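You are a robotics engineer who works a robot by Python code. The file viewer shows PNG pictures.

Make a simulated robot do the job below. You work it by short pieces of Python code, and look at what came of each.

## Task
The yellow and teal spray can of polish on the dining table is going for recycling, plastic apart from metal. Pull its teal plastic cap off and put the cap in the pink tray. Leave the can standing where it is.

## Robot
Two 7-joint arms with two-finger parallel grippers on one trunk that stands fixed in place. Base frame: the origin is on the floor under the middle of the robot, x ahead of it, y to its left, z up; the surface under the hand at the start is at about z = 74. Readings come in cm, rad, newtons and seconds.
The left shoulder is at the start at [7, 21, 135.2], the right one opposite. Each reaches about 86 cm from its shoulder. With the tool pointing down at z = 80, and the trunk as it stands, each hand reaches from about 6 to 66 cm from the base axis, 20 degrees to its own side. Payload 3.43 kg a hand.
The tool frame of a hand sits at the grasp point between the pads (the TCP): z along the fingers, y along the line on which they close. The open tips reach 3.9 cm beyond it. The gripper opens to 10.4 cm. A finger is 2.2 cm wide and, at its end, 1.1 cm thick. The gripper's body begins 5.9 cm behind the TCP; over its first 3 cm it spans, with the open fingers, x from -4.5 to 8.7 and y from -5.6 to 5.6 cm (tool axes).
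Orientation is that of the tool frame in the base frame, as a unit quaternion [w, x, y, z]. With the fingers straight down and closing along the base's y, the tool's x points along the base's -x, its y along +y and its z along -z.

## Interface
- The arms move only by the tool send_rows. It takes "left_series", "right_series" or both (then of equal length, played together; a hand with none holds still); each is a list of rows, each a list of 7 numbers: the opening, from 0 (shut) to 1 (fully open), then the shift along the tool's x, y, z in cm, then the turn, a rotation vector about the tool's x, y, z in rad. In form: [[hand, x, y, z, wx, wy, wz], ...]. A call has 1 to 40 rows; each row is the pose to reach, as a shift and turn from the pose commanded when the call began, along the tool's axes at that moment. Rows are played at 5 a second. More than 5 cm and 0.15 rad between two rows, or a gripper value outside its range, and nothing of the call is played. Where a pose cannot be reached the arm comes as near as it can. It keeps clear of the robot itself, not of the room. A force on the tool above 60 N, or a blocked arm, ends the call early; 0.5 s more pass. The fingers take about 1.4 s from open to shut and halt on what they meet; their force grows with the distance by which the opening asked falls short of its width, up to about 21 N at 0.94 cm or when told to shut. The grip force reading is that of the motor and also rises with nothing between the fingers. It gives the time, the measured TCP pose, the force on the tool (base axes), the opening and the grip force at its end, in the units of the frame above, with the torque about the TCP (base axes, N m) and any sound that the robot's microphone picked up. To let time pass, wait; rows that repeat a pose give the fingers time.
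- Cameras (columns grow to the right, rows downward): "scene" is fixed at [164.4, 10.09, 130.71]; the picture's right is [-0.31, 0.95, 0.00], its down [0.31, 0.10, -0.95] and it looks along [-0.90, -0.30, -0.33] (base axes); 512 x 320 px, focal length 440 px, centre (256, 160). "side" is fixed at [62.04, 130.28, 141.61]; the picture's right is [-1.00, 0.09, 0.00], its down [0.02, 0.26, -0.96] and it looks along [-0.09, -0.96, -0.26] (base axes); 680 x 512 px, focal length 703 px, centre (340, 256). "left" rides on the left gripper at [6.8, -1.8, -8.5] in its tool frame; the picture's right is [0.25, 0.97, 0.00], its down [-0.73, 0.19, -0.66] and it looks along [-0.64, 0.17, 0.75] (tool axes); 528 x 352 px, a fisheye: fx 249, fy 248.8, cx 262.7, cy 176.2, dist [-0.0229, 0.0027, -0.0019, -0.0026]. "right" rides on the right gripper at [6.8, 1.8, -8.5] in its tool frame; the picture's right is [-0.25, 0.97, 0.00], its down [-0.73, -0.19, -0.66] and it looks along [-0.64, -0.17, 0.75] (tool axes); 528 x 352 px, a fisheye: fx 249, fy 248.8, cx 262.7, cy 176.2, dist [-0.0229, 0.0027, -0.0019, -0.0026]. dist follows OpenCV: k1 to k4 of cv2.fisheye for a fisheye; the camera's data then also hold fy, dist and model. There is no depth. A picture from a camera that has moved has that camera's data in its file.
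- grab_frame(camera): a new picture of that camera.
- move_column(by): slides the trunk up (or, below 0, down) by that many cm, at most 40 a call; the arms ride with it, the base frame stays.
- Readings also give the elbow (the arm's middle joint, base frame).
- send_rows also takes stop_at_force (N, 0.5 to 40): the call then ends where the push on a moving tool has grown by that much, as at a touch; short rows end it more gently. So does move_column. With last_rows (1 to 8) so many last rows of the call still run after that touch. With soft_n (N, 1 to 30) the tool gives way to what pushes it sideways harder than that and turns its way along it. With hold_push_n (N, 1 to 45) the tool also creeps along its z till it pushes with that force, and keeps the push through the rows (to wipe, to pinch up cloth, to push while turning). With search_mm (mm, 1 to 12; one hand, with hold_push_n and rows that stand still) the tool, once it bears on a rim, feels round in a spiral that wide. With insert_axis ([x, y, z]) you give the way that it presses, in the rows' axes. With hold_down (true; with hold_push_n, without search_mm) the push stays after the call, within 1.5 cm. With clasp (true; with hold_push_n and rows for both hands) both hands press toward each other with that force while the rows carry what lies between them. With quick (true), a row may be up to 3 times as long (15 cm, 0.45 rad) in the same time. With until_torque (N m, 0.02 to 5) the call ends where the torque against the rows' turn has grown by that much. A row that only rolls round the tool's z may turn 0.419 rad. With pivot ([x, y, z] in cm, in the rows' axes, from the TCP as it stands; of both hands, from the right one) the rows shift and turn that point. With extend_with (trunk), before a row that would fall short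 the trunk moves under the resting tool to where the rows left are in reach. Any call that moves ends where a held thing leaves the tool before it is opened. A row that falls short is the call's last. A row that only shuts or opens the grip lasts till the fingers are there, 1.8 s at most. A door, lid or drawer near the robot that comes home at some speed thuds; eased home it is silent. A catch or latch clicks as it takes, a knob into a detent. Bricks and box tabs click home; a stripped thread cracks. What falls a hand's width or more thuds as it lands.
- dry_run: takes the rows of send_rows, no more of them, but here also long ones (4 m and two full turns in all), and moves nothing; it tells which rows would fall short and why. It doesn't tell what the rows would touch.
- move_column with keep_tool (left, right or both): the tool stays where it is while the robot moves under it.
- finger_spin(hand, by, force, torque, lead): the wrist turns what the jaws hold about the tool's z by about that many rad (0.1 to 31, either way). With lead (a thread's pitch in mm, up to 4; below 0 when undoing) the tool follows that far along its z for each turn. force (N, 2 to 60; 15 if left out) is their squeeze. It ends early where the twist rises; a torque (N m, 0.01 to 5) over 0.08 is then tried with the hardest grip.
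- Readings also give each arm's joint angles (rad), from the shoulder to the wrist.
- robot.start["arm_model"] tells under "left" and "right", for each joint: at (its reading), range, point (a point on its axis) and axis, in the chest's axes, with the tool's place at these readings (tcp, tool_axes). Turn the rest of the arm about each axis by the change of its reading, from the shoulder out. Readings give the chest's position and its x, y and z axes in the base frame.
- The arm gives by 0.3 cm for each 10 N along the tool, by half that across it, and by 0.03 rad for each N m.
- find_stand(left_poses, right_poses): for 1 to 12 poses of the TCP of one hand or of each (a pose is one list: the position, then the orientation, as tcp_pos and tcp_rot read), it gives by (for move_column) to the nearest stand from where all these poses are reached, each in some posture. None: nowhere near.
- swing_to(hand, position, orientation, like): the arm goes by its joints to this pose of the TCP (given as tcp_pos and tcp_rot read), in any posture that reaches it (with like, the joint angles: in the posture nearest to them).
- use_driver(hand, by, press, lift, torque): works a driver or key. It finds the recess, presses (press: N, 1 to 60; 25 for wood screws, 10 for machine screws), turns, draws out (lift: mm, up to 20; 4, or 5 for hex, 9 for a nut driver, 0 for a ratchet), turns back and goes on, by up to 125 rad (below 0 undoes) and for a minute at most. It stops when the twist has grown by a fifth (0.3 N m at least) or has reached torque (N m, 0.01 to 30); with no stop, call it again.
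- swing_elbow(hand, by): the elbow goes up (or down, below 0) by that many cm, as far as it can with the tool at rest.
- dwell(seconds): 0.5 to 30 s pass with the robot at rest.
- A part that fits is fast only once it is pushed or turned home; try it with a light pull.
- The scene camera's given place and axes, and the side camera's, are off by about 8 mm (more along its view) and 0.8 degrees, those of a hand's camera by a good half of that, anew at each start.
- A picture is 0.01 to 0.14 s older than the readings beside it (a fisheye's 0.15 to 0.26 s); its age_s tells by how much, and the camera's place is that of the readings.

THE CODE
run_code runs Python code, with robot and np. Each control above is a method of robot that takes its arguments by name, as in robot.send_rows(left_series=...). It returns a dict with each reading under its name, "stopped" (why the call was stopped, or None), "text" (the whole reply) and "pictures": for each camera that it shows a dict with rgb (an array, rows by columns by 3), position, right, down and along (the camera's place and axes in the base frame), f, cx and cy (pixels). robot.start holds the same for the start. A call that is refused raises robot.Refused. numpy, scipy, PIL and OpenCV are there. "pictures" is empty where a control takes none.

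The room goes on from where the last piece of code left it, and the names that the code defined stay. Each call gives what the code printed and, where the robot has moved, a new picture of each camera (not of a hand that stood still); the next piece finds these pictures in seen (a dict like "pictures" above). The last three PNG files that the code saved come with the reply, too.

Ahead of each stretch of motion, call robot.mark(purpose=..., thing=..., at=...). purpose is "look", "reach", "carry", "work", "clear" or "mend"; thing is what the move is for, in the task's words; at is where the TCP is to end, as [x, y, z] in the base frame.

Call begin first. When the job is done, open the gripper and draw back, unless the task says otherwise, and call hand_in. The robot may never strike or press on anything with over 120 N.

Request:
begin()

```text
The code runs in /workdir/runs/start0.
t: 0.0
left_tcp_pos: [51.34, -3.8, 117.6]
left_tcp_rot: [0.0, 0.001, 1.0, 0.0]
left_ft_force: [-1.5, 0.4, 0.7]
left_moment: [0.01, -0.02, -0.02]
left_grip_width: 10.41
left_grasp_force: 0.1
left_joint angles: [2.234, -0.152, -2.353, 1.55, -0.681, 0.668, -2.967]
left_elbow: [35.57, 13.55, 155.17]
right_tcp_pos: [33.75, -39.4, 109.08]
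right_tcp_rot: [-0.001, 0.0, 1.0, 0.001]
right_ft_force: [0.1, -0.8, -1.3]
right_moment: [-0.04, 0.02, -0.03]
right_grip_width: 10.44
right_grasp_force: 0.1
right_joint angles: [-0.571, 2.061, 0.222, 2.299, -1.004, 0.051, 2.51]
right_elbow: [19.06, -52.05, 148.28]
trunk travel left (down, up): [-84.6, 9.4]
chest position: [0.47, -0.4, 135.66]
chest axes: [[1.0, -0.0004, -0.0035], [0.0004, 1.0, 0.0022], [0.0035, -0.0022, 1.0]]
at 0 s; pictures: scene, right, left, side
```

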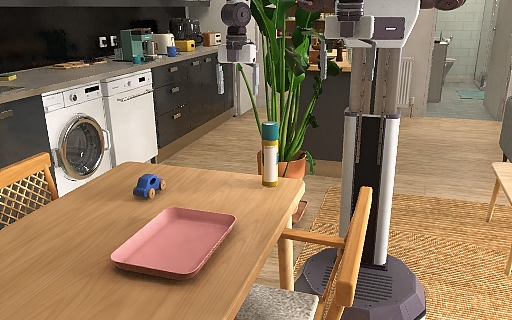

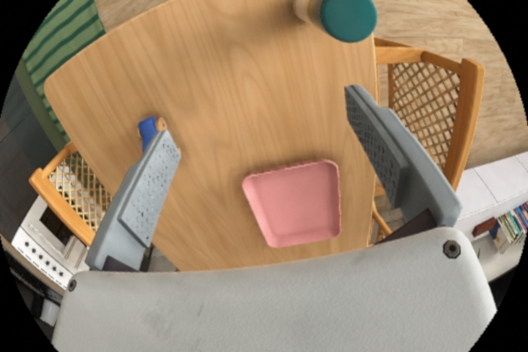

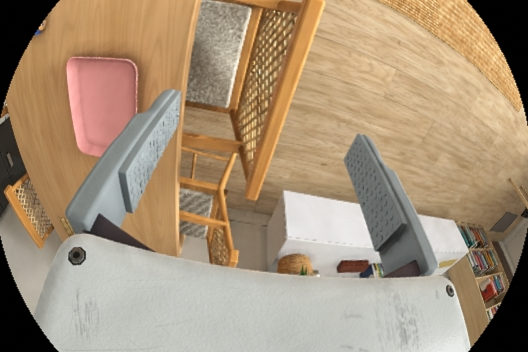

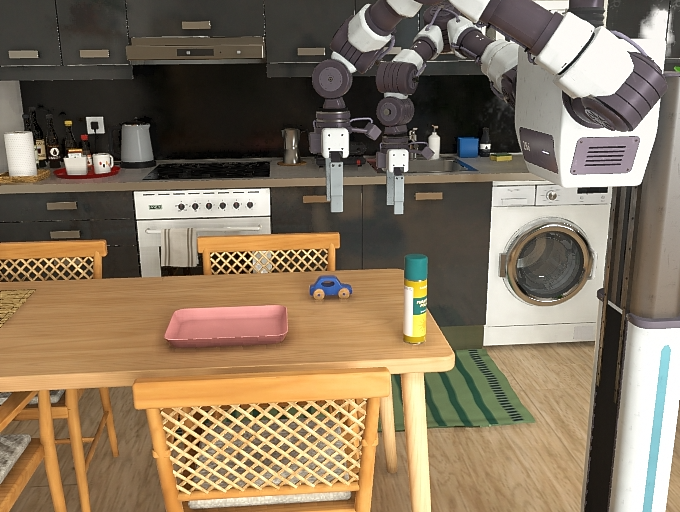

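```python
from PIL import Image
import cv2, json
S=robot.start
print({k:v for k,v in S.items() if k not in('pictures','text')})
P=S['pictures']
for k,p in P.items():
    print(k,{a:b for a,b in p.items() if a!='rgb'})
def crop(p,box,s,name):
    im=Image.fromarray(p['rgb']).crop(box)
    im.resize((im.width*s,im.height*s),Image.BICUBIC).save(name)
crop(P['scene'],(240,110,300,200),10,'a.png')
crop(P['side'],(380,245,450,355),9,'b.png')
crop(P['right'],(270,0,400,80),7,'c.png')
```

```text
{'stopped': None, 't': 0.0, 'left_tcp_pos': [51.34, -3.8, 117.6], 'left_tcp_rot': [0.0, 0.001, 1.0, 0.0], 'left_ft_force': [-1.5, 0.4, 0.7], 'left_moment': [0.01, -0.02, -0.02], 'left_grip_width': 10.41, 'left_grasp_force': 0.1, 'left_joint angles': [2.234, -0.152, -2.353, 1.55, -0.681, 0.668, -2.967], 'left_elbow': [35.57, 13.55, 155.17], 'right_tcp_pos': [33.75, -39.4, 109.08], 'right_tcp_rot': [-0.001, 0.0, 1.0, 0.001], 'right_ft_force': [0.1, -0.8, -1.3], 'right_moment': [-0.04, 0.02, -0.03], 'right_grip_width': 10.44, 'right_grasp_force': 0.1, 'right_joint angles': [-0.571, 2.061, 0.222, 2.299, -1.004, 0.051, 2.51], 'right_elbow': [19.06, -52.05, 148.28], 'trunk travel left (down, up)': [-84.6, 9.4], 'chest position': [0.47, -0.4, 135.66], 'chest axes': [[1.0, -0.0004, -0.0035], [0.0004, 1.0, 0.0022], [0.0035, -0.0022, 1.0]], 'arm_model': {'left': {'at': [2.23472, -0.15167, -2.35235, 1.55003, -0.68068, 0.66811, -2.96654], 'range': [[-1.15192, 2.96706], [-0.40143, 2.56563], [-2.56563, 2.56563], [0.03491, 2.51327], [-1.46608, 1.46608], [-2.00713, 2.00713], [-3.00197, 3.00197]], 'point': [[6.53, 14.18, -0.53], [6.53, 21.25, -0.55], [14.8, 19.65, 5.97], [35.17, 13.8, 19.32], [45.71, -2.36, 7.71], [50.36, -3.2, 1.79], [50.4, -3.22, -3.71]], 'axis': [[0.0, -1.0, 0.0022], [-0.6189, 0.0017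, 0.7854], [-0.7764, 0.1497, -0.6122], [0.5229, 0.6952, -0.4932], [-0.7689, 0.1351, -0.6249], [0.1749, 0.9846, -0.0025], [-0.0063, 0.0036, 1.0]], 'slides': [False, False, False, False, False, False, False], 'tcp': [50.49, -3.28, -18.16], 'tool_axes': [[-1.0, 0.0008, -0.0063], [0.0008, 1.0, -0.0036], [0.0063, -0.0036, -1.0]]}, 'right': {'at': [-0.57142, 2.06158, 0.22096, 2.2993, -1.00304, 0.05061, 2.51013], 'range': [[-1.15192, 2.96706], [-0.40143, 2.56563], [-2.56563, 2.56563], [0.03491, 2.51327], [-1.46608, 1.46608], [-2.00713, 2.00713], [-3.00197, 3.00197]], 'point': [[6.53, -13.59, -0.47], [6.53, -20.66, -0.46], [9.23, -30.04, 3.8], [18.34, -51.63, 12.63], [32.44, -38.62, 0.84], [32.79, -38.87, -6.73], [32.82, -38.89, -12.23]], 'axis': [[0.0, -1.0, 0.0022], [-0.843, 0.0012, 0.5379], [0.2535, -0.8811, 0.3993], [0.2782, 0.4618, 0.8423], [0.806, -0.5891, 0.0568], [0.59, 0.8074, 0.001], [0.0056, -0.0029, -1.0]], 'slides': [False, False, False, False, False, False, False], 'tcp': [32.9, -38.93, -26.67], 'tool_axes': [[-1.0, -0.0003, -0.0056], [-0.0003, 1.0, -0.0029], [0.0056, -0.0029, -1.0]]}}}
scene {'position': array([164.4 ,  10.09, 130.71]), 'right': array([-0.3139,  0.9495,  0.    ]), 'down': array([ 0.3097,  0.1024, -0.9453]), 'along': array([-0.8975, -0.2967, -0.3262]), 'f': 439.6, 'cx': 256.0, 'cy': 160.0, 'age_s': 0.089}
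right {'position': array([ 26.87, -37.74, 117.82]), 'right': array([0.2532, 0.9674, 0.0014]), 'down': array([ 0.7306, -0.1922,  0.6551]), 'along': array([ 0.6341, -0.1649, -0.7555]), 'f': 249.0, 'cx': 262.7, 'cy': 176.2, 'fy': 248.8, 'dist': array([-0.0229,  0.0027, -0.0019, -0.0026]), 'model': 'fisheye', 'age_s': 0.243}
left {'position': array([ 44.61,  -5.61, 126.19]), 'right': array([-2.516e-01,  9.678e-01, -3.000e-04]), 'down': array([0.7303, 0.19  , 0.6562]), 'along': array([ 0.6351,  0.165 , -0.7546]), 'f': 249.0, 'cx': 262.7, 'cy': 176.2, 'fy': 248.8, 'dist': array([-0.0229,  0.0027, -0.0019, -0.0026]), 'model': 'fisheye', 'age_s': 0.187}
side {'position': array([ 62.04, 130.28, 141.61]), 'right': array([-0.996,  0.089,  0.   ]), 'down': array([ 0.0236,  0.2637, -0.9643]), 'along': array([-0.0858, -0.9605, -0.2648]), 'f': 703.4, 'cx': 340.0, 'cy': 256.0, 'age_s': 0.096}
at 0 s; pictures: a.png, b.png, c.png
```

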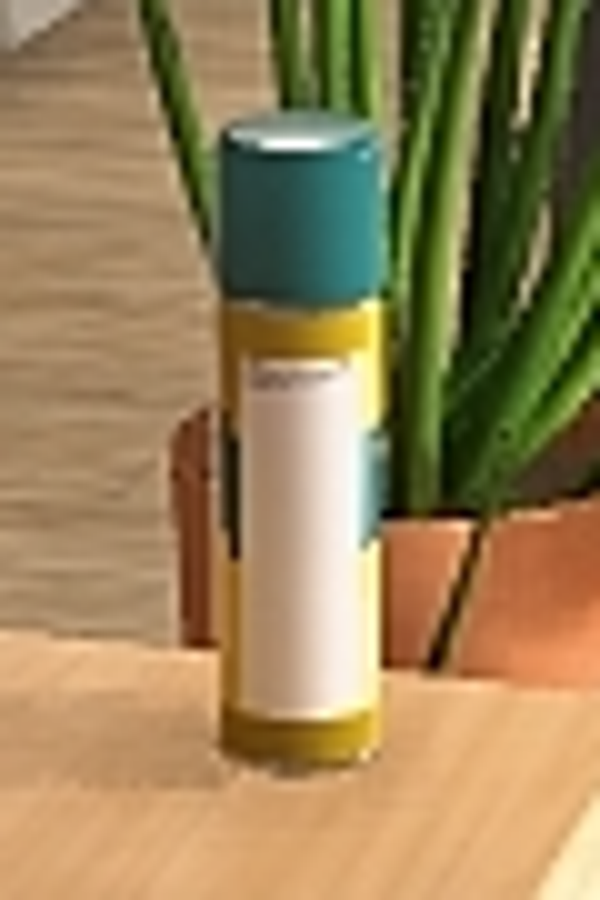

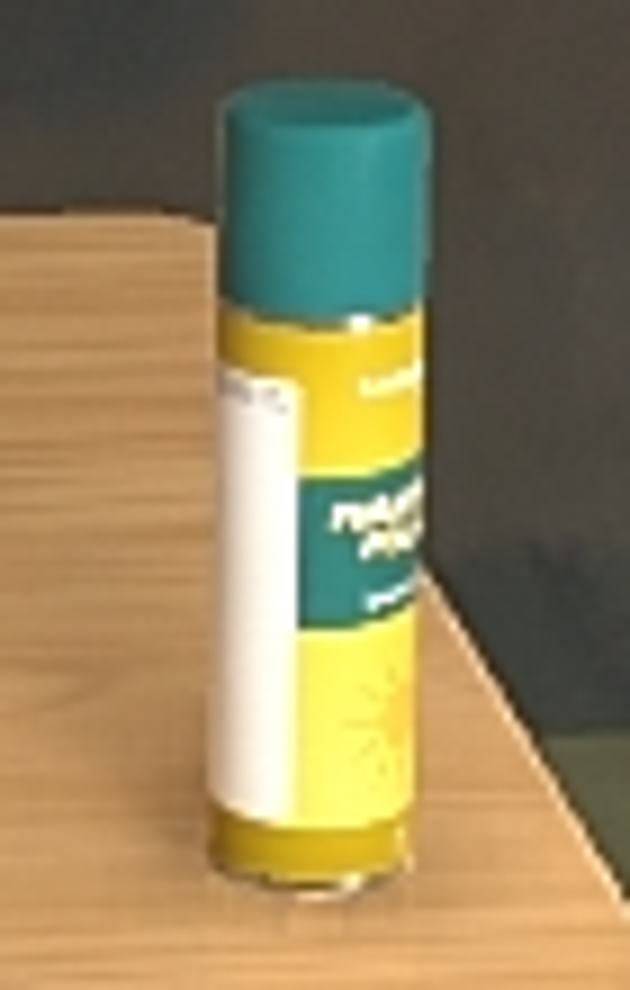

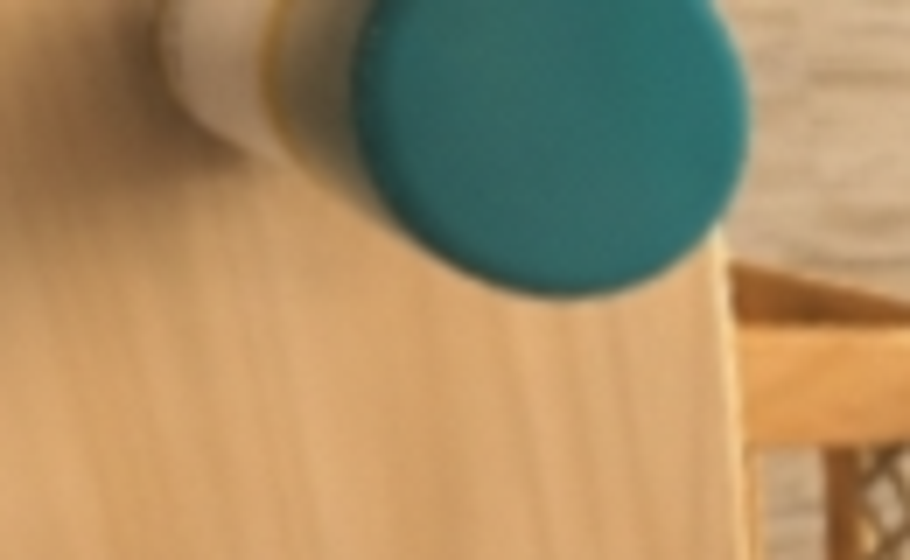

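```python
from scipy.spatial.transform import Rotation as Rot, Slerp
def ray(p,u,v):
    if p.get('model')=='fisheye':
        K=np.array([[p['f'],0,p['cx']],[0,p['fy'],p['cy']],[0,0,1.]])
        x,y=cv2.fisheye.undistortPoints(np.array([[[u,v]]],float),K,np.array(p['dist'],float))[0,0]
    else:
        x=(u-p['cx'])/p['f'];y=(v-p['cy'])/p['f']
    d=x*np.array(p['right'])+y*np.array(p['down'])+np.array(p['along'])
    return np.array(p['position'],float),d/np.linalg.norm(d)
def proj(p,X):
    X=np.atleast_2d(np.array(X,float))-p['position']
    c=np.stack([X@p['right'],X@p['down'],X@p['along']],1)
    if p.get('model')=='fisheye':
        r=np.hypot(c[:,0],c[:,1]);th=np.arctan2(r,c[:,2]);k=p['dist']
        td=th*(1+k[0]*th**2+k[1]*th**4+k[2]*th**6+k[3]*th**8)
        return np.stack([p['cx']+p['f']*td*c[:,0]/r,p['cy']+p['fy']*td*c[:,1]/r],1)
    return np.stack([p['cx']+p['f']*c[:,0]/c[:,2],p['cy']+p['f']*c[:,1]/c[:,2]],1)
def tri(*rs):
    A=np.zeros((3,3));b=np.zeros(3)
    for o,d in rs:
        M=np.eye(3)-np.outer(d,d);A+=M;b+=M@o
    X=np.linalg.solve(A,b)
    return X.round(2),[round(float(np.linalg.norm(np.cross(X-o,d))),2) for o,d in rs]
def onz(r,z):
    o,d=r;return (o+d*(z-o[2])/d[2]).round(2)
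sc,sd,rc,lc=P['scene'],P['side'],P['right'],P['left']
print('top',tri(ray(sc,270.0,123.3),ray(sd,416.2,256.8)))
print('top3',tri(ray(sc,270.0,123.3),ray(sd,416.2,256.8),ray(rc,350,15)))
print('capbot',tri(ray(sc,270.0,139),ray(sd,415.8,278.5)))
print('bottom',tri(ray(sc,270.0,184.8),ray(sd,414.4,340.5)))
for z in(74,75):
    print(z,onz(ray(sc,270,184.8),z),onz(ray(sd,414.4,340.5),z))
print('tray', [onz(ray(sc,*uv),77) for uv in[(170,206),(238,215),(190,276),(109,259)]])
print('tray', [onz(ray(sd,*uv),77) for uv in[(288,305),(288,334),(163,340),(176,309)]])
print('tray', [onz(ray(rc,*uv),77) for uv in[(242,175),(340,158),(342,236),(268,249)]])
print('tray', [onz(ray(lc,*uv),77) for uv in[(66,57),(138,58),(80,154)]])
print('table',[onz(ray(sd,*uv),74) for uv in[(455,354),(404,268),(0,377)]],[onz(ray(sc,*uv),74) for uv in[(305,181),(125,161),(225,310)]])
print('chair',tri(ray(sc,366,188),ray(sd,388,370)),tri(ray(sc,344,283),ray(sd,135,383)))
crop(sc,(90,150,400,320),4,'a.png')
crop(sd,(120,230,480,430),3,'b.png')
crop(sd,(280,0,680,260),3,'c.png')
```

```text
top (array([ 29.55, -29.8 ,  95.9 ]), [0.91, 0.91])
top3 (array([ 29.41, -30.23,  95.75]), [0.97, 0.93, 0.35])
capbot (array([ 29.52, -29.76,  90.5 ]), [0.89, 0.89])
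bottom (array([ 29.53, -29.66,  74.29]), [1.07, 1.07])
74 [ 31.41 -28.86  74.  ] [ 28.59 -33.03  74.  ]
75 [ 33.76 -28.18  75.  ] [ 29.09 -30.61  75.  ]
tray [array([ 62.86, -49.51,  77.  ]), array([ 62.18, -28.91,  77.  ]), array([ 92.68, -28.37,  77.  ]), array([ 92.39, -48.81,  77.  ])]
tray [array([ 59.99, -54.36,  77.  ]), array([ 60.38, -32.72,  77.  ]), array([ 90.55, -31.5 ,  77.  ]), array([ 90.41, -53.79,  77.  ])]
tray [array([ 59.66, -50.9 ,  77.  ]), array([ 60.36, -29.55,  77.  ]), array([ 89.77, -29.9 ,  77.  ]), array([ 89.84, -52.5 ,  77.  ])]
tray [array([ 61.06, -50.36,  77.  ]), array([ 60.53, -28.77,  77.  ]), array([ 91.26, -50.1 ,  77.  ])]
table [array([ 20.48, -23.73,  74.  ]), array([ 19.73, -97.59,  74.  ]), array([124.79, -20.14,  74.  ])] [array([ 24.26, -18.31,  74.  ]), array([ 25.67, -89.98,  74.  ]), array([ 97.12, -18.64,  74.  ])]
chair (array([41.36,  3.03, 81.9 ]), [0.9, 0.9]) (array([90.67,  3.23, 81.57]), [0.66, 0.66])
at 0 s; pictures: a.png, b.png, c.png
```

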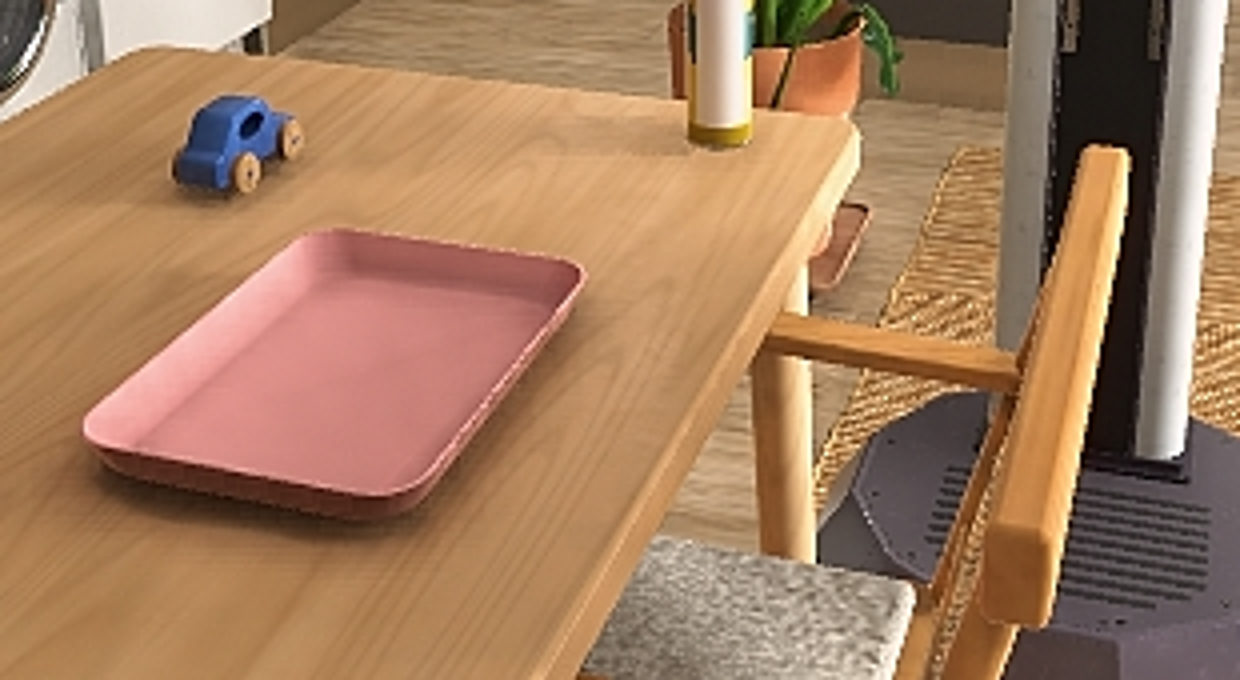

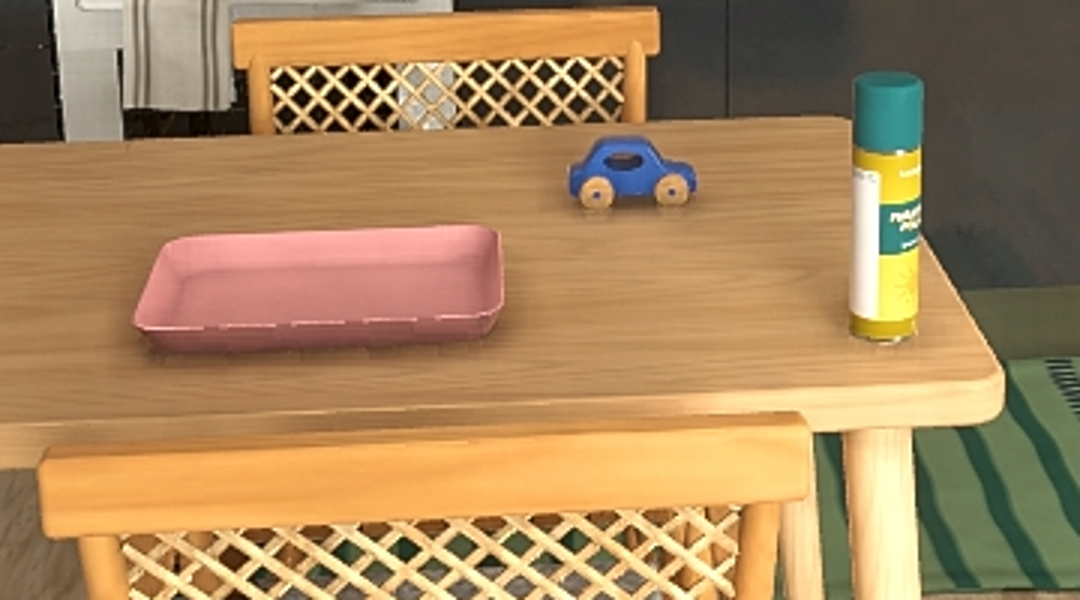

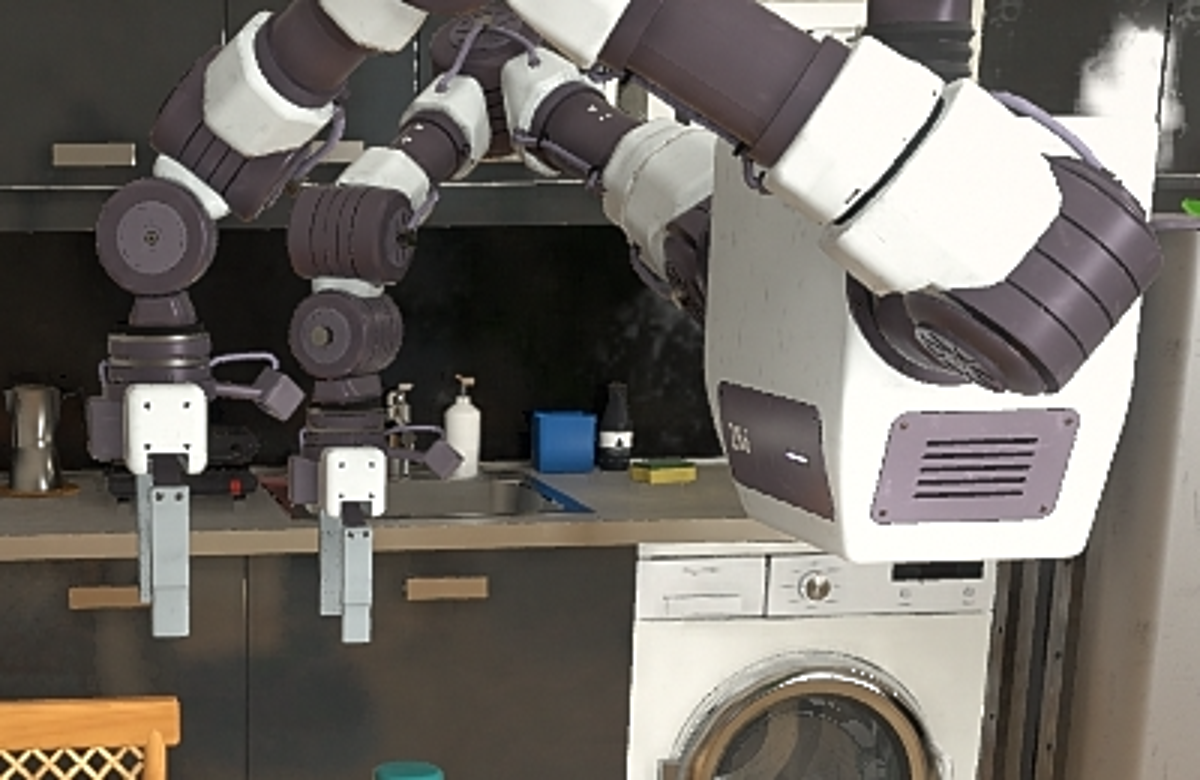

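```python
def q2R(q): return Rot.from_quat([q[1],q[2],q[3],q[0]])
def R2q(R):
    q=R.as_quat();return [float(q[3]),float(q[0]),float(q[1]),float(q[2])]
def frame(z,x):
    z=np.array(z,float);z/=np.linalg.norm(z);x=np.array(x,float);x-=z*(x@z);x/=np.linalg.norm(x)
    return Rot.from_matrix(np.stack([x,np.cross(z,x),z],1))
AM=S['arm_model']
def fk(h,q,chest=np.array(S['chest position']),ax=np.array(S['chest axes'])):
    m=AM[h];R=np.eye(3);t=np.zeros(3);pts=[]
    for i in range(7):
        p=np.array(m['point'][i]);a=np.array(m['axis'][i]);a/=np.linalg.norm(a)
        pts.append(R@p+t)
        Ri=Rot.from_rotvec(a*(q[i]-m['at'][i])).as_matrix()
        t=t+R@(p-Ri@p);R=R@Ri
    A=ax.T
    return chest+A@(R@np.array(m['tcp'])+t),A@R@np.array(m['tool_axes']).T,np.array([chest+A@p for p in pts])
print(fk('left',S['left_joint angles'])[:2])
from scipy.optimize import least_squares
def ik(h,p,R,q0,dz=0,w=0.3):
    ch=np.array(S['chest position'])+[0,0,dz];rg=np.array(AM[h]['range']);q0=np.clip(q0,rg[:,0]+1e-3,rg[:,1]-1e-3)
    def f(q):
        a,b,_=fk(h,q,ch)
        return np.r_[a-p,30*(Rot.from_matrix(b)*R.inv()).as_rotvec(),w*(q-q0)]
    r=least_squares(f,q0,bounds=(rg[:,0],rg[:,1]))
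    return r.x,np.linalg.norm(r.fun[:6]),fk(h,r.x,ch)[2]
def side(az,dn,up=1):
    a=np.radians(az);d=np.radians(dn)
    return frame([np.cos(a)*np.cos(d),np.sin(a)*np.cos(d),-np.sin(d)],[0,0,up])
def rel(h,st,p,R,g):
    R0=q2R(st[h+'_tcp_rot']);p0=np.array(st[h+'_tcp_pos'])
    return [float(g)]+[float(v) for v in R0.inv().apply(np.array(p)-p0)]+[float(v) for v in (R0.inv()*R).as_rotvec()]
can=np.array([29.5,-30.0])
for az in(-60,-75,-90):
  for dn in (0,20):
    R=side(az,dn)
    d=robot.dry_run(left_series=[rel('left',S,[*can,82],R,1)])
    print(az,dn,d['text'])
Rd=frame([0,0,-1],[-1,0,0])
for x,y in[(66,-38),(68,-39),(72,-40),(75,-40)]:
    print(x,y,robot.find_stand(right_poses=[[x,y,79,*R2q(Rd)]])['text'])
```

```text
(array([ 50.89185941,  -3.63505126, 117.27199836]), array([[-1.00002274e+00,  1.29742074e-03,  2.35044059e-03],
       [ 1.32667803e-03,  1.00000833e+00, -4.80026487e-04],
       [-2.34906116e-03, -4.80592184e-04, -1.00003199e+00]]))
-60 0 left hand would fall short: row 1 (row 1: the arm would meet the robot's body; short by 3.8 cm and 0.192 rad; the last pose is in reach with the trunk moved by -10.0 cm; with extend_with the robot looks for a place from which the rows are in reach)
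-60 20 left hand would fall short: row 1 (row 1: the arm would meet the robot's body; short by 1.5 cm and 0.07 rad; the last pose is in reach with the trunk moved by -5.0 cm; with extend_with the robot looks for a place from which the rows are in reach)
-75 0 left hand would fall short: row 1 (row 1: the arm would meet the robot's body; short by 2.6 cm and 0.122 rad; the last pose is in reach with the trunk moved by -5.0 cm; with extend_with the robot looks for a place from which the rows are in reach)
-75 20 every row is in reach
-90 0 left hand would fall short: row 1 (row 1: the arm would meet the robot's body; short by 2.4 cm and 0.105 rad; the last pose is in reach with the trunk moved by -10.0 cm; with extend_with the robot looks for a place from which the rows are in reach)
-90 20 every row is in reach
66 -38 by: -30.0
68 -39 by: None
72 -40 by: None
75 -40 by: None
at 0 s; pictures: scene, side
```

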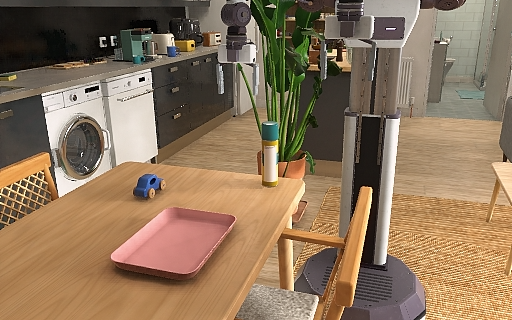

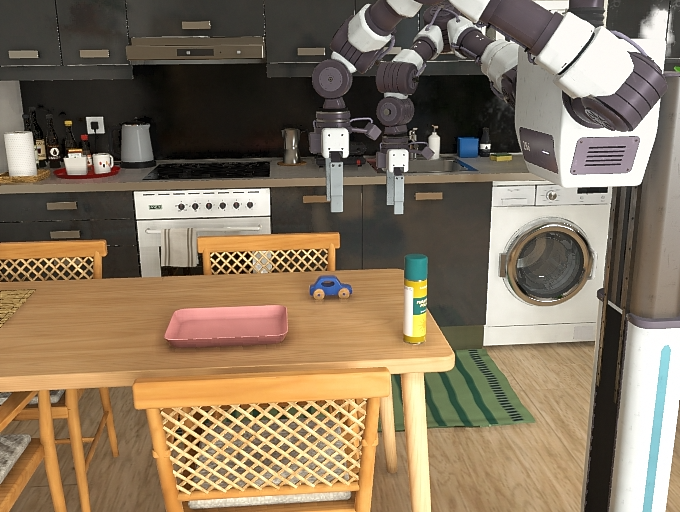

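```python
def simpath(h,q,p0,R0,wps,dz,n=12):
    out=[]
    for p1,R1 in wps:
        sl=Slerp([0,1],Rot.concatenate([R0,R1]));emax=0
        for s in np.linspace(0,1,n+1)[1:]:
            q,e,pts=ik(h,np.array(p0)*(1-s)+np.array(p1)*s,sl(s),q,dz,w=0.15);emax=max(e,emax)
        print('   ',np.round(p1,1),'q',q.round(2),'err',round(emax,2),'elbow',pts[3].round(0),'j5',pts[4].round(0))
        p0,R0=p1,R1
    return q
for dz in(-10,-15):
  print('dz',dz)
  for az,dn in[(-75,5),(-90,5)]:
    R=side(az,dn);p=np.array([*can,82.]);print(' left',az,dn)
    simpath('left',np.array(S['left_joint angles']),np.array(S['left_tcp_pos'])+[0,0,dz],q2R(S['left_tcp_rot']),[(p-R.apply([0,0,11]),R),(p,R)],dz)
  for az,dn,up in[(90,45,1),(110,50,1),(60,45,1),(30,65,-1),(0,65,-1)]:
    R=side(az,dn,up);p=np.array([*can,93.5]);R2=side(-10,dn,up);print(' right',az,dn,up)
    simpath('right',np.array(S['right_joint angles']),np.array(S['right_tcp_pos'])+[0,0,dz],q2R(S['right_tcp_rot']),[(p-R.apply([0,0,10]),R),(p,R),(p+[0,0,8],R),([70,-40,88],R2),([70,-40,78],R2)],dz)
for az in(-15,0,15,30):
  for x in(68,71,74):
    print(az,x,robot.find_stand(left_poses=[[*can,82,*R2q(side(-80,5))]],right_poses=[[*can,93.5,*R2q(side(90,45))],[*can,101,*R2q(side(90,45))],[x,-40,78,*R2q(side(az,45))]])['text'])
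```

```text
dz -10
 left -75 5
    [ 26.7 -19.4  83. ] q [ 0.57  0.24 -2.01  1.67  0.61 -0.06 -2.6 ] err 0.0 elbow [25. 27. 95.] j5 [20.  7. 85.]
    [ 29.5 -30.   82. ] q [ 0.55 -0.04 -1.93  1.32  0.52 -0.04 -2.47] err 0.0 elbow [25. 16. 95.] j5 [23. -3. 84.]
 left -90 5
    [ 29.5 -19.   83. ] q [ 0.72  0.26 -1.95  1.57  0.32  0.19 -2.44] err 0.0 elbow [29. 27. 98.] j5 [29.  8. 86.]
    [ 29.5 -30.   82. ] q [ 0.66 -0.04 -1.9   1.26  0.28  0.2  -2.39] err 0.0 elbow [28. 17. 97.] j5 [28. -3. 85.]
 right 90 45 1
    [ 29.5 -37.1 100.6] q [-0.25  1.51  0.08  1.62 -1.47  0.83  3.  ] err 7.83 elbow [  9. -57. 123.] j5 [ 32. -58. 119.]
    [ 29.5 -30.   93.5] q [-0.14  1.18  0.01  1.67 -1.47  0.53  3.  ] err 9.96 elbow [  8. -54. 111.] j5 [ 30. -55. 108.]
    [ 29.5 -30.  101.5] q [ 0.04  1.43 -0.18  1.69 -1.47  0.81  3.  ] err 12.87 elbow [ 10. -56. 120.] j5 [ 32. -56. 117.]
    [ 70 -40  88] q [ 1.14  0.33  0.22  0.03 -0.15 -0.51  3.  ] err 16.35 elbow [ 39. -33. 114.] j5 [ 57. -40. 103.]
    [ 70 -40  78] q [ 0.96  0.29  0.24  0.03 -0.13 -0.28  3.  ] err 8.09 elbow [ 36. -32. 108.] j5 [ 53. -38.  94.]
 right 110 50 1
    [ 31.7 -36.  101.2] q [-1.15  1.76  0.98  1.72 -1.46  0.8   3.  ] err 4.5 elbow [ 16. -55. 127.] j5 [ 38. -52. 123.]
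    [ 29.5 -30.   93.5] q [-1.15  1.7   0.67  1.87 -1.08  0.7   3.  ] err 9.12 elbow [ 14. -56. 126.] j5 [ 33. -51. 115.]
    [ 29.5 -30.  101.5] q [-1.15  1.74  0.97  1.82 -1.42  0.83  3.  ] err 9.31 elbow [ 15. -56. 127.] j5 [ 37. -50. 123.]
    [ 70 -40  88] q [-1.15  2.23  0.06  0.58 -1.47  2.01  3.  ] err 52.32 elbow [ 28. -49. 131.] j5 [ 44. -65. 128.]
    [ 70 -40  78] q [-1.15  2.18  0.04  0.65 -1.47  2.01  3.  ] err 57.45 elbow [ 27. -50. 131.] j5 [ 42. -66. 125.]
 right 60 45 1
    [ 26.  -36.1 100.6] q [-0.97  1.05  0.94  1.66 -1.47  0.72  3.  ] err 15.92 elbow [ -5. -53. 115.] j5 [ 15. -63. 112.]
    [ 29.5 -30.   93.5] q [-0.54  0.6   0.7   1.8  -1.47  0.22  3.  ] err 16.33 elbow [ -6. -43. 100.] j5 [ 14. -54.  99.]
    [ 29.5 -30.  101.5] q [-0.68  0.9   0.75  1.74 -1.47  0.57  3.  ] err 20.33 elbow [ -4. -50. 108.] j5 [ 17. -59. 107.]
    [ 70 -40  88] q [ 0.77 -0.13  0.79  1.23  0.33 -1.02  2.18] err 21.48 elbow [ 33. -19. 101.] j5 [ 52. -31. 102.]
    [ 70 -40  78] q [ 0.75 -0.07  0.95  0.91  0.12 -0.73  2.23] err 0.0 elbow [ 32. -21. 100.] j5 [ 51. -33.  94.]
 right 30 65 -1
    [ 25.8 -32.1 102.6] q [-0.13  2.3  -0.8   2.51  0.   -0.02  1.58] err 5.73 elbow [ 12. -49. 147.] j5 [ 20. -44. 126.]
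    [ 29.5 -30.   93.5] q [-0.74  2.08 -0.29  2.51  0.   -0.51  1.58] err 5.56 elbow [ 20. -53. 135.] j5 [ 23. -40. 117.]
    [ 29.5 -30.  101.5] q [-0.38  2.33 -0.49  2.51  0.   -0.16  1.76] err 4.78 elbow [ 18. -48. 146.] j5 [ 25. -41. 125.]
    [ 70 -40  88] q [-1.15  2.57  0.22  1.44 -0.22  0.05  2.69] err 8.65 elbow [ 36. -40. 135.] j5 [ 51. -39. 118.]
    [ 70 -40  78] q [-1.15  2.57  0.12  1.55 -0.12 -0.05  2.72] err 16.46 elbow [ 36. -40. 135.] j5 [ 49. -40. 116.]
 right 0 65 -1
    [ 25.3 -30.  102.6] q [-0.37  2.4  -0.58  2.51  0.   -0.21  2.24] err 10.74 elbow [ 18. -46. 148.] j5 [ 24. -42. 126.]
    [ 29.5 -30.   93.5] q [-1.    2.24 -0.11  2.51  0.   -0.8   2.24] err 10.37 elbow [ 27. -49. 134.] j5 [ 26. -37. 115.]
    [ 29.5 -30.  101.5] q [-0.56  2.52 -0.36  2.51  0.   -0.35  2.43] err 7.79 elbow [ 24. -43. 147.] j5 [ 28. -38. 126.]
    [ 70 -40  88] q [-1.15  2.57  0.22  1.44 -0.22  0.05  2.69] err 8.65 elbow [ 36. -40. 135.] j5 [ 51. -39. 118.]
    [ 70 -40  78] q [-1.15  2.57  0.12  1.55 -0.12 -0.05  2.72] err 16.46 elbow [ 36. -40. 135.] j5 [ 49. -40. 116.]
dz -15
 left -75 5
    [ 26.7 -19.4  83. ] q [ 0.63  0.27 -2.    1.86  0.6  -0.2  -2.64] err 0.0 elbow [27. 28. 91.] j5 [20.  7. 84.]
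    [ 29.5 -30.   82. ] q [ 0.63 -0.01 -1.92  1.52  0.51 -0.19 -2.49] err 0.0 elbow [27. 18. 91.] j5 [23. -3. 83.]
 left -90 5
    [ 29.5 -19.   83. ] q [ 0.8   0.3  -1.95  1.76  0.3   0.06 -2.41] err 0.0 elbow [31. 29. 95.] j5 [29.  8. 86.]
    [ 29.5 -30.   82. ] q [ 0.75  0.   -1.9   1.46  0.27  0.05 -2.36] err 0.0 elbow [31. 18. 94.] j5 [29. -3. 85.]
 right 90 45 1
    [ 29.5 -37.1 100.6] q [-0.08  1.67 -0.1   1.64 -1.47  0.99  3.  ] err 8.69 elbow [ 10. -56. 123.] j5 [ 32. -58. 119.]
    [ 29.5 -30.   93.5] q [-0.09  1.33 -0.05  1.69 -1.47  0.7   3.  ] err 11.92 elbow [  9. -55. 111.] j5 [ 32. -56. 108.]
    [ 29.5 -30.  101.5] q [ 2.38  1.49 -2.54  1.68 -1.47  1.01  3.  ] err 13.97 elbow [ 12. -56. 122.] j5 [ 34. -56. 118.]
    [ 70 -40  88] q [ 1.23  0.34  0.2   0.03 -0.15 -0.64  3.  ] err 17.68 elbow [ 39. -34. 112.] j5 [ 59. -41. 103.]
    [ 70 -40  78] q [ 1.05  0.31  0.23  0.03 -0.14 -0.38  3.  ] err 9.77 elbow [ 38. -33. 106.] j5 [ 55. -39.  93.]
 right 110 50 1
    [ 31.7 -36.  101.2] q [-0.77  1.83  0.63  1.73 -1.47  0.92  3.  ] err 4.91 elbow [ 16. -55. 126.] j5 [ 38. -51. 123.]
    [ 29.5 -30.   93.5] q [-1.15  1.72  0.85  1.84 -1.29  0.79  3.  ] err 9.23 elbow [ 15. -56. 121.] j5 [ 35. -50. 115.]
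    [ 29.5 -30.  101.5] q [-0.89  1.8   0.77  1.81 -1.47  0.94  3.  ] err 9.7 elbow [ 16. -55. 125.] j5 [ 38. -49. 122.]
    [ 70 -40  88] q [-1.15  2.26  0.07  0.53 -1.47  2.01  3.  ] err 50.15 elbow [ 29. -48. 127.] j5 [ 45. -64. 124.]
    [ 70 -40  78] q [-1.15  2.21  0.05  0.61 -1.47  2.01  3.  ] err 54.76 elbow [ 28. -50. 126.] j5 [ 43. -65. 122.]
 right 60 45 1
    [ 26.  -36.1 100.6] q [-1.15  1.16  1.09  1.63 -1.47  0.87  3.  ] err 17.61 elbow [ -3. -55. 114.] j5 [ 17. -64. 112.]
    [ 29.5 -30.   93.5] q [-0.62  0.75  0.74  1.78 -1.47  0.42  3.  ] err 18.83 elbow [ -5. -47.  99.] j5 [ 15. -57.  99.]
    [ 29.5 -30.  101.5] q [-1.    1.3   0.9   1.59 -1.47  0.94  3.  ] err 22.34 elbow [  2. -56. 115.] j5 [ 23. -63. 112.]
    [ 70 -40  88] q [ 1.23  0.34  0.2   0.03 -0.15 -0.64  3.  ] err 23.89 elbow [ 39. -34. 112.] j5 [ 59. -41. 103.]
    [ 70 -40  78] q [ 1.05  0.31  0.23  0.03 -0.14 -0.38  3.  ] err 9.77 elbow [ 38. -33. 106.] j5 [ 55. -39.  93.]
 right 30 65 -1
    [ 25.8 -32.1 102.6] q [ 0.    2.5  -0.8   2.51  0.    0.19  1.69] err 6.13 elbow [  9. -44. 147.] j5 [ 20. -43. 128.]
    [ 29.5 -30.   93.5] q [-0.51  2.23 -0.44  2.51  0.   -0.3   1.69] err 6.09 elbow [ 19. -50. 137.] j5 [ 24. -41. 117.]
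    [ 29.5 -30.  101.5] q [-0.19  2.5  -0.55  2.51  0.    0.06  1.86] err 5.33 elbow [ 15. -44. 147.] j5 [ 24. -40. 127.]
    [ 70 -40  88] q [-1.15  2.57  0.3   1.36 -0.31  0.12  2.66] err 5.26 elbow [ 36. -40. 130.] j5 [ 53. -38. 115.]
    [ 70 -40  78] q [-1.15  2.57  0.16  1.5  -0.16 -0.01  2.71] err 12.43 elbow [ 36. -40. 130.] j5 [ 50. -39. 112.]
 right 0 65 -1
    [ 25.3 -30.  102.6] q [-0.1   2.57 -0.57  2.51 -0.11  0.07  2.38] err 11.04 elbow [ 13. -42. 149.] j5 [ 24. -40. 129.]
    [ 29.5 -30.   93.5] q [-0.72  2.41 -0.29  2.51  0.   -0.53  2.37] err 10.86 elbow [ 26. -45. 138.] j5 [ 28. -38. 117.]
    [ 29.5 -30.  101.5] q [-0.27  2.57 -0.34  2.51 -0.17 -0.09  2.54] err 8.31 elbow [ 18. -41. 148.] j5 [ 27. -37. 128.]
    [ 70 -40  88] q [-1.15  2.57  0.3   1.36 -0.31  0.12  2.66] err 5.56 elbow [ 36. -40. 130.] j5 [ 53. -38. 115.]
    [ 70 -40  78] q [-1.15  2.57  0.16  1.5  -0.16 -0.01  2.71] err 12.43 elbow [ 36. -40. 130.] j5 [ 50. -39. 112.]
-15 68 by: -30.0
-15 71 by: -40.0
-15 74 by: -40.0
0 68 by: -30.0
0 71 by: -40.0
0 74 by: -40.0
15 68 by: -40.0
15 71 by: -40.0
15 74 by: -40.0
30 68 by: -40.0
30 71 by: -40.0
30 74 by: -40.0
at 0 s; pictures: scene, side
```

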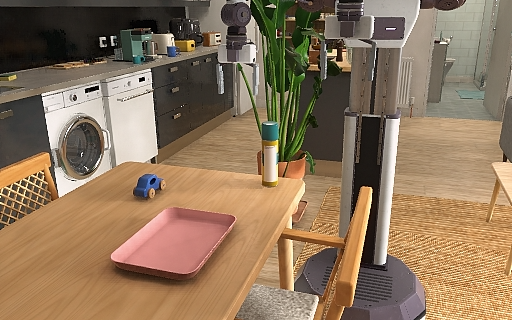

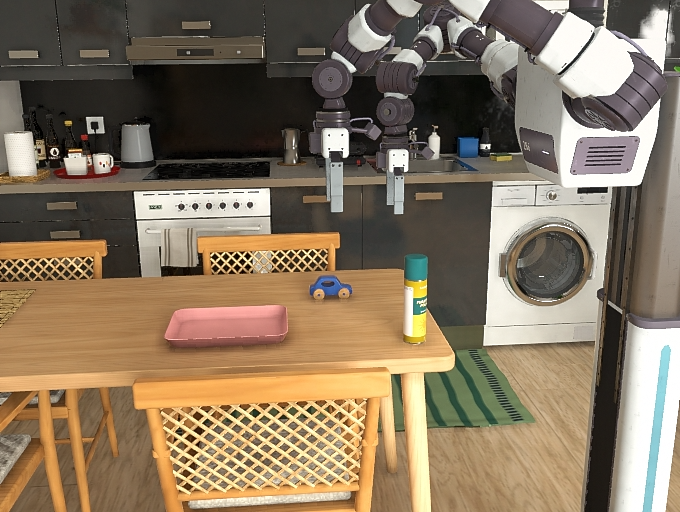

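```python
for dz in(-10,-15,-20):
  U=np.array([0,0,-dz])
  for az,dn in[(-80,5),(-90,5)]:
    R=side(az,dn);p=np.array([*can,82.])+U
    print(dz,'left',az,dn,robot.dry_run(left_series=[rel('left',S,p-R.apply([0,0,12]),R,1),rel('left',S,p,R,1)])['text'])
  for az,dn,az2 in[(90,60,0),(70,60,0),(70,55,10),(90,60,20),(50,60,0)]:
    R=side(az,dn,-1);R2=side(az2,dn,-1);p=np.array([*can,93.7])+U-R.apply([0,0,1.5])
    t=np.array([70,-40,77.9])+U-R2.apply([0,0,1.5])
    w=[(p+[0,0,7],R),(p,R),(p+[0,0,8],R),(t+[0,0,10],R2),(t,R2)]
    print(dz,'right',az,dn,az2,robot.dry_run(right_series=[rel('right',S,a,b,1) for a,b in w])['text'])
```

```text
-10 left -80 5 every row is in reach
-10 left -90 5 every row is in reach
-10 right 90 60 0 right hand would fall short: row 4, 5 (row 4: joint 1, 2 at its end (1 is at the shoulder); short by 7.8 cm and 0.279 rad; another posture of the arm reaches the last pose; with extend_with the robot looks for a place from which the rows are in reach)
-10 right 70 60 0 every row is in reach
-10 right 70 55 10 every row is in reach
-10 right 90 60 20 right hand would fall short: row 4, 5 (row 4: joint 1 at its end (1 is at the shoulder); short by 9.4 cm and 0.279 rad; another posture of the arm reaches the last pose; with extend_with the robot looks for a place from which the rows are in reach)
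-10 right 50 60 0 right hand would fall short: row 1, 2, 3, 4, 5 (row 1: joint 4 at its end (1 is at the shoulder); short by 5.2 cm and 0.506 rad; another posture of the arm reaches the last pose; with extend_with the robot looks for a place from which the rows are in reach)
-15 left -80 5 every row is in reach
-15 left -90 5 every row is in reach
-15 right 90 60 0 right hand would fall short: row 4, 5 (row 4: joint 1, 2 at its end (1 is at the shoulder); short by 3.0 cm and 0.105 rad; another posture of the arm reaches the last pose; with extend_with the robot looks for a place from which the rows are in reach)
-15 right 70 60 0 right hand would fall short: row 4, 5 (row 4: joint 1, 2 at its end (1 is at the shoulder); short by 3.0 cm and 0.087 rad; another posture of the arm reaches the last pose; with extend_with the robot looks for a place from which the rows are in reach)
-15 right 70 55 10 every row is in reach
-15 right 90 60 20 right hand would fall short: row 4, 5 (row 4: joint 1, 2 at its end (1 is at the shoulder); short by 4.2 cm and 0.105 rad; another posture of the arm reaches the last pose; with extend_with the robot looks for a place from which the rows are in reach)
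-15 right 50 60 0 right hand would fall short: row 1, 2, 3, 4, 5 (row 1: joint 4 at its end (1 is at the shoulder); short by 7.0 cm and 0.559 rad; another posture of the arm reaches the last pose; with extend_with the robot looks for a place from which the rows are in reach)
-20 left -80 5 every row is in reach
-20 left -90 5 every row is in reach
-20 right 90 60 0 right hand would fall short: row 5 (row 5: joint 1, 2 at its end (1 is at the shoulder); short by 9.1 cm and 0.0 rad; another posture of the arm reaches the last pose; with extend_with the robot looks for a place from which the rows are in reach)
-20 right 70 60 0 right hand would fall short: row 5 (row 5: joint 1, 2 at its end (1 is at the shoulder); short by 9.0 cm and 0.0 rad; another posture of the arm reaches the last pose; with extend_with the robot looks for a place from which the rows are in reach)
-20 right 70 55 10 every row is in reach
-20 right 90 60 20 right hand would fall short: row 5 (row 5: joint 1, 2 at its end (1 is at the shoulder); short by 9.9 cm and 0.0 rad; another posture of the arm reaches the last pose; with extend_with the robot looks for a place from which the rows are in reach)
-20 right 50 60 0 right hand would fall short: row 1, 2, 3, 4, 5 (row 1: joint 4 at its end (1 is at the shoulder); short by 9.1 cm and 0.559 rad; another posture of the arm reaches the last pose; with extend_with the robot looks for a place from which the rows are in reach)
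at 0 s; pictures: scene, side
```

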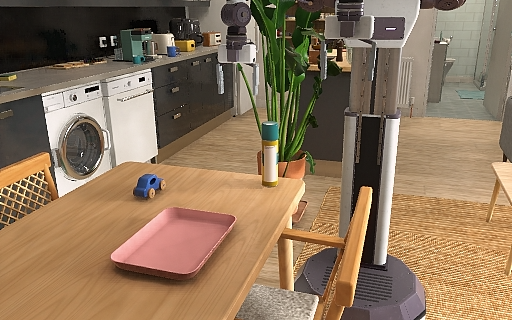

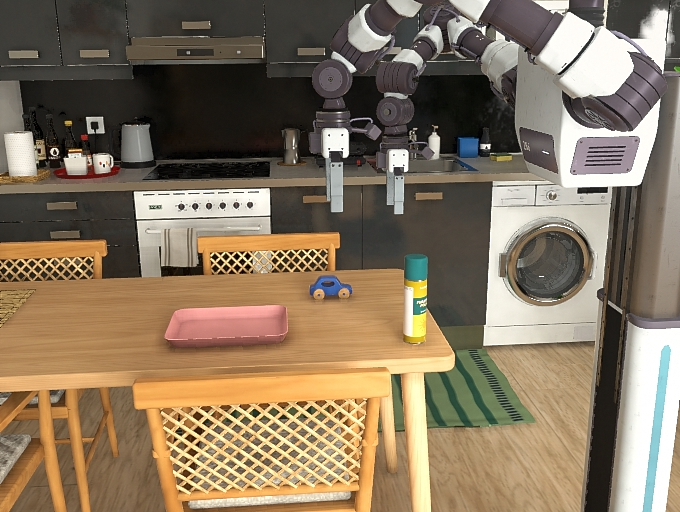

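```python
for dz in(-12,-14):
  U=np.array([0,0,-dz])
  for az in(65,70,75,80):
   for dn in(50,55):
    o=[]
    for az2 in(-10,5,20):
     R=side(az,dn,-1);R2=side(az2,dn,-1);p=np.array([*can,93.7])+U-R.apply([0,0,1.5])
     t=np.array([71,-40,77.9])+U-R2.apply([0,0,1.5])
     w=[(p-R.apply([0,0,7]),R),(p,R),(p+[0,0,8],R),(t+[0,0,8],R2),(t,R2)]
     tx=robot.dry_run(right_series=[rel('right',S,a,b,1) for a,b in w])['text']
     o.append('ok' if tx.startswith('every') else tx[28:75])
    print(dz,az,dn,o)
```

```text
-12 65 50 ['ok', 'ok', 'ok']
-12 65 55 [' row 4, 5 (row 4: joint 1, 2 at its end (1 is a', ' row 4, 5 (row 4: joint 1, 2 at its end (1 is a', ' row 4, 5 (row 4: joint 1 at its end (1 is at t']
-12 70 50 ['ok', 'ok', 'ok']
-12 70 55 ['ok', 'ok', 'ok']
-12 75 50 ['ok', 'ok', 'ok']
-12 75 55 ['ok', 'ok', 'ok']
-12 80 50 ['ok', 'ok', 'ok']
-12 80 55 ['ok', 'ok', 'ok']
-14 65 50 ['ok', 'ok', 'ok']
-14 65 55 [' row 4, 5 (row 4: joint 1, 2 at its end (1 is a', ' row 4, 5 (row 4: joint 1, 2 at its end (1 is a', ' row 4, 5 (row 4: joint 1 at its end (1 is at t']
-14 70 50 ['ok', 'ok', 'ok']
-14 70 55 ['ok', 'ok', 'ok']
-14 75 50 ['ok', 'ok', 'ok']
-14 75 55 ['ok', 'ok', 'ok']
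-14 80 50 ['ok', 'ok', 'ok']
-14 80 55 ['ok', 'ok', 'ok']
at 0 s; pictures: scene, side
```

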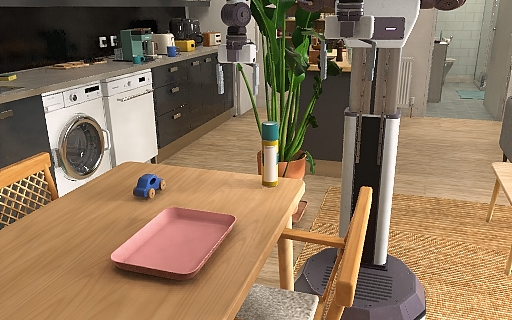

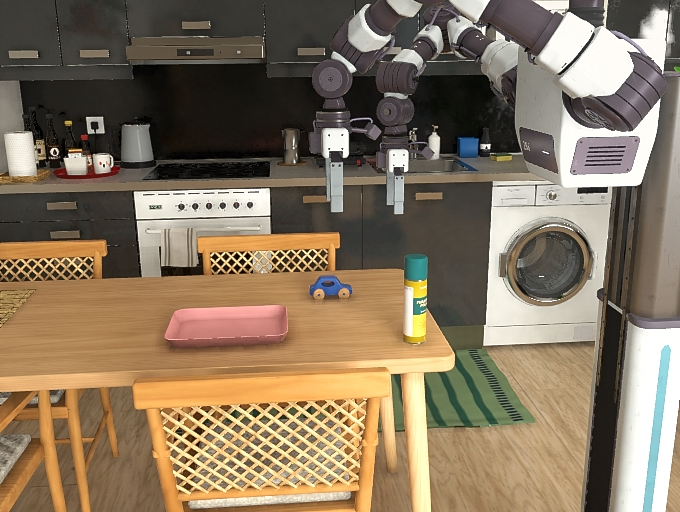

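```python
cmd={h:(np.array(S[h+'_tcp_pos'],float),q2R(S[h+'_tcp_rot'])) for h in('left','right')}
grip={'left':1.,'right':1.}
def row(h,p,R,g):
    p0,R0=cmd[h]
    return [float(g)]+[float(v) for v in R0.inv().apply(np.array(p)-p0)]+[float(v) for v in (R0.inv()*R).as_rotvec()]
def ease(n):
    v=np.minimum(np.minimum(np.arange(1,n+1),np.arange(n,0,-1)),3).astype(float)
    return np.cumsum(v)/v.sum()
def line(h,p,R,g,n):
    p0,R0=cmd[h];sl=Slerp([0,1],Rot.concatenate([R0,R]))
    return [(p0*(1-s)+np.array(p)*s,sl(min(s,1)),grip[h]*(1-s)+g*s) for s in ease(n)]
def show(r):
    print('stopped:',r['stopped'])
    print(r['text'])
def play(dry=False,paths=None,**kw):
    global last
    a={h+'_series':[row(h,p,R,np.clip(g,0,1)) for p,R,g in pa] for h,pa in paths.items()}
    if dry: return robot.dry_run(**a)['text']
    last=robot.send_rows(**a,**kw)
    for h,pa in paths.items():
        if last['stopped']: cmd[h]=(np.array(last[h+'_tcp_pos'],float),q2R(last[h+'_tcp_rot']))
        else: cmd[h]=(np.array(pa[-1][0],float),pa[-1][1])
        grip[h]=pa[-1][2]
    show(last);return last
U=np.array([0,0,12.])
RL=side(-82,5);RR=side(77,55,-1)
pL=np.array([*can,82.])-RL.apply([0,0,12]);pR=np.array([*can,93.7])-RR.apply([0,0,9])
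pa={'left':line('left',pL+U,RL,1,18),'right':line('right',pR+U,RR,0.85,18)}
tx=play(True,pa);print(tx,pL,pR)
if 'short' not in tx:
    robot.mark(purpose='reach',thing='spray can and its teal cap',at=[float(v) for v in pL])
    r=play(paths=pa)
```

```text
every row is in reach [ 27.83627794 -18.1620024   83.04586891] [ 28.33876038 -35.02988139 101.0723684 ]
stopped: None
t: 4.8
left_tcp_pos: [27.57, -18.07, 95.08]
left_tcp_rot: [0.443, 0.556, -0.487, 0.508]
left_ft_force: [0.2, 0.0, -0.1]
left_moment: [-0.01, -0.01, -0.03]
left_grip_width: 10.41
left_grasp_force: 0.1
left_joint angles: [0.66, 0.311, -1.981, 1.735, 0.459, 0.009, -2.539]
left_elbow: [27.44, 29.23, 106.96]
right_tcp_pos: [28.03, -34.97, 113.07]
right_tcp_rot: [0.237, -0.593, 0.747, 0.187]
right_ft_force: [0.5, -0.2, 0.3]
right_moment: [0.04, 0.02, 0.01]
right_grip_width: 8.85
right_grasp_force: 0.3
right_joint angles: [0.476, 1.962, -0.86, 2.342, -0.628, 0.443, 0.864]
right_elbow: [3.68, -54.77, 146.0]
left joints allow a turn about the tool's z of: [0.698, -6.283]
right joints allow a turn about the tool's z of: [2.094, -3.84]
trunk travel left (down, up): [-84.6, 9.4]
chest position: [0.31, -0.35, 135.65]
chest axes: [[1.0, 0.0, -0.0019], [0.0, 1.0, 0.0019], [0.0019, -0.0019, 1.0]]
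at 5 s; pictures: scene, right, left, side
```

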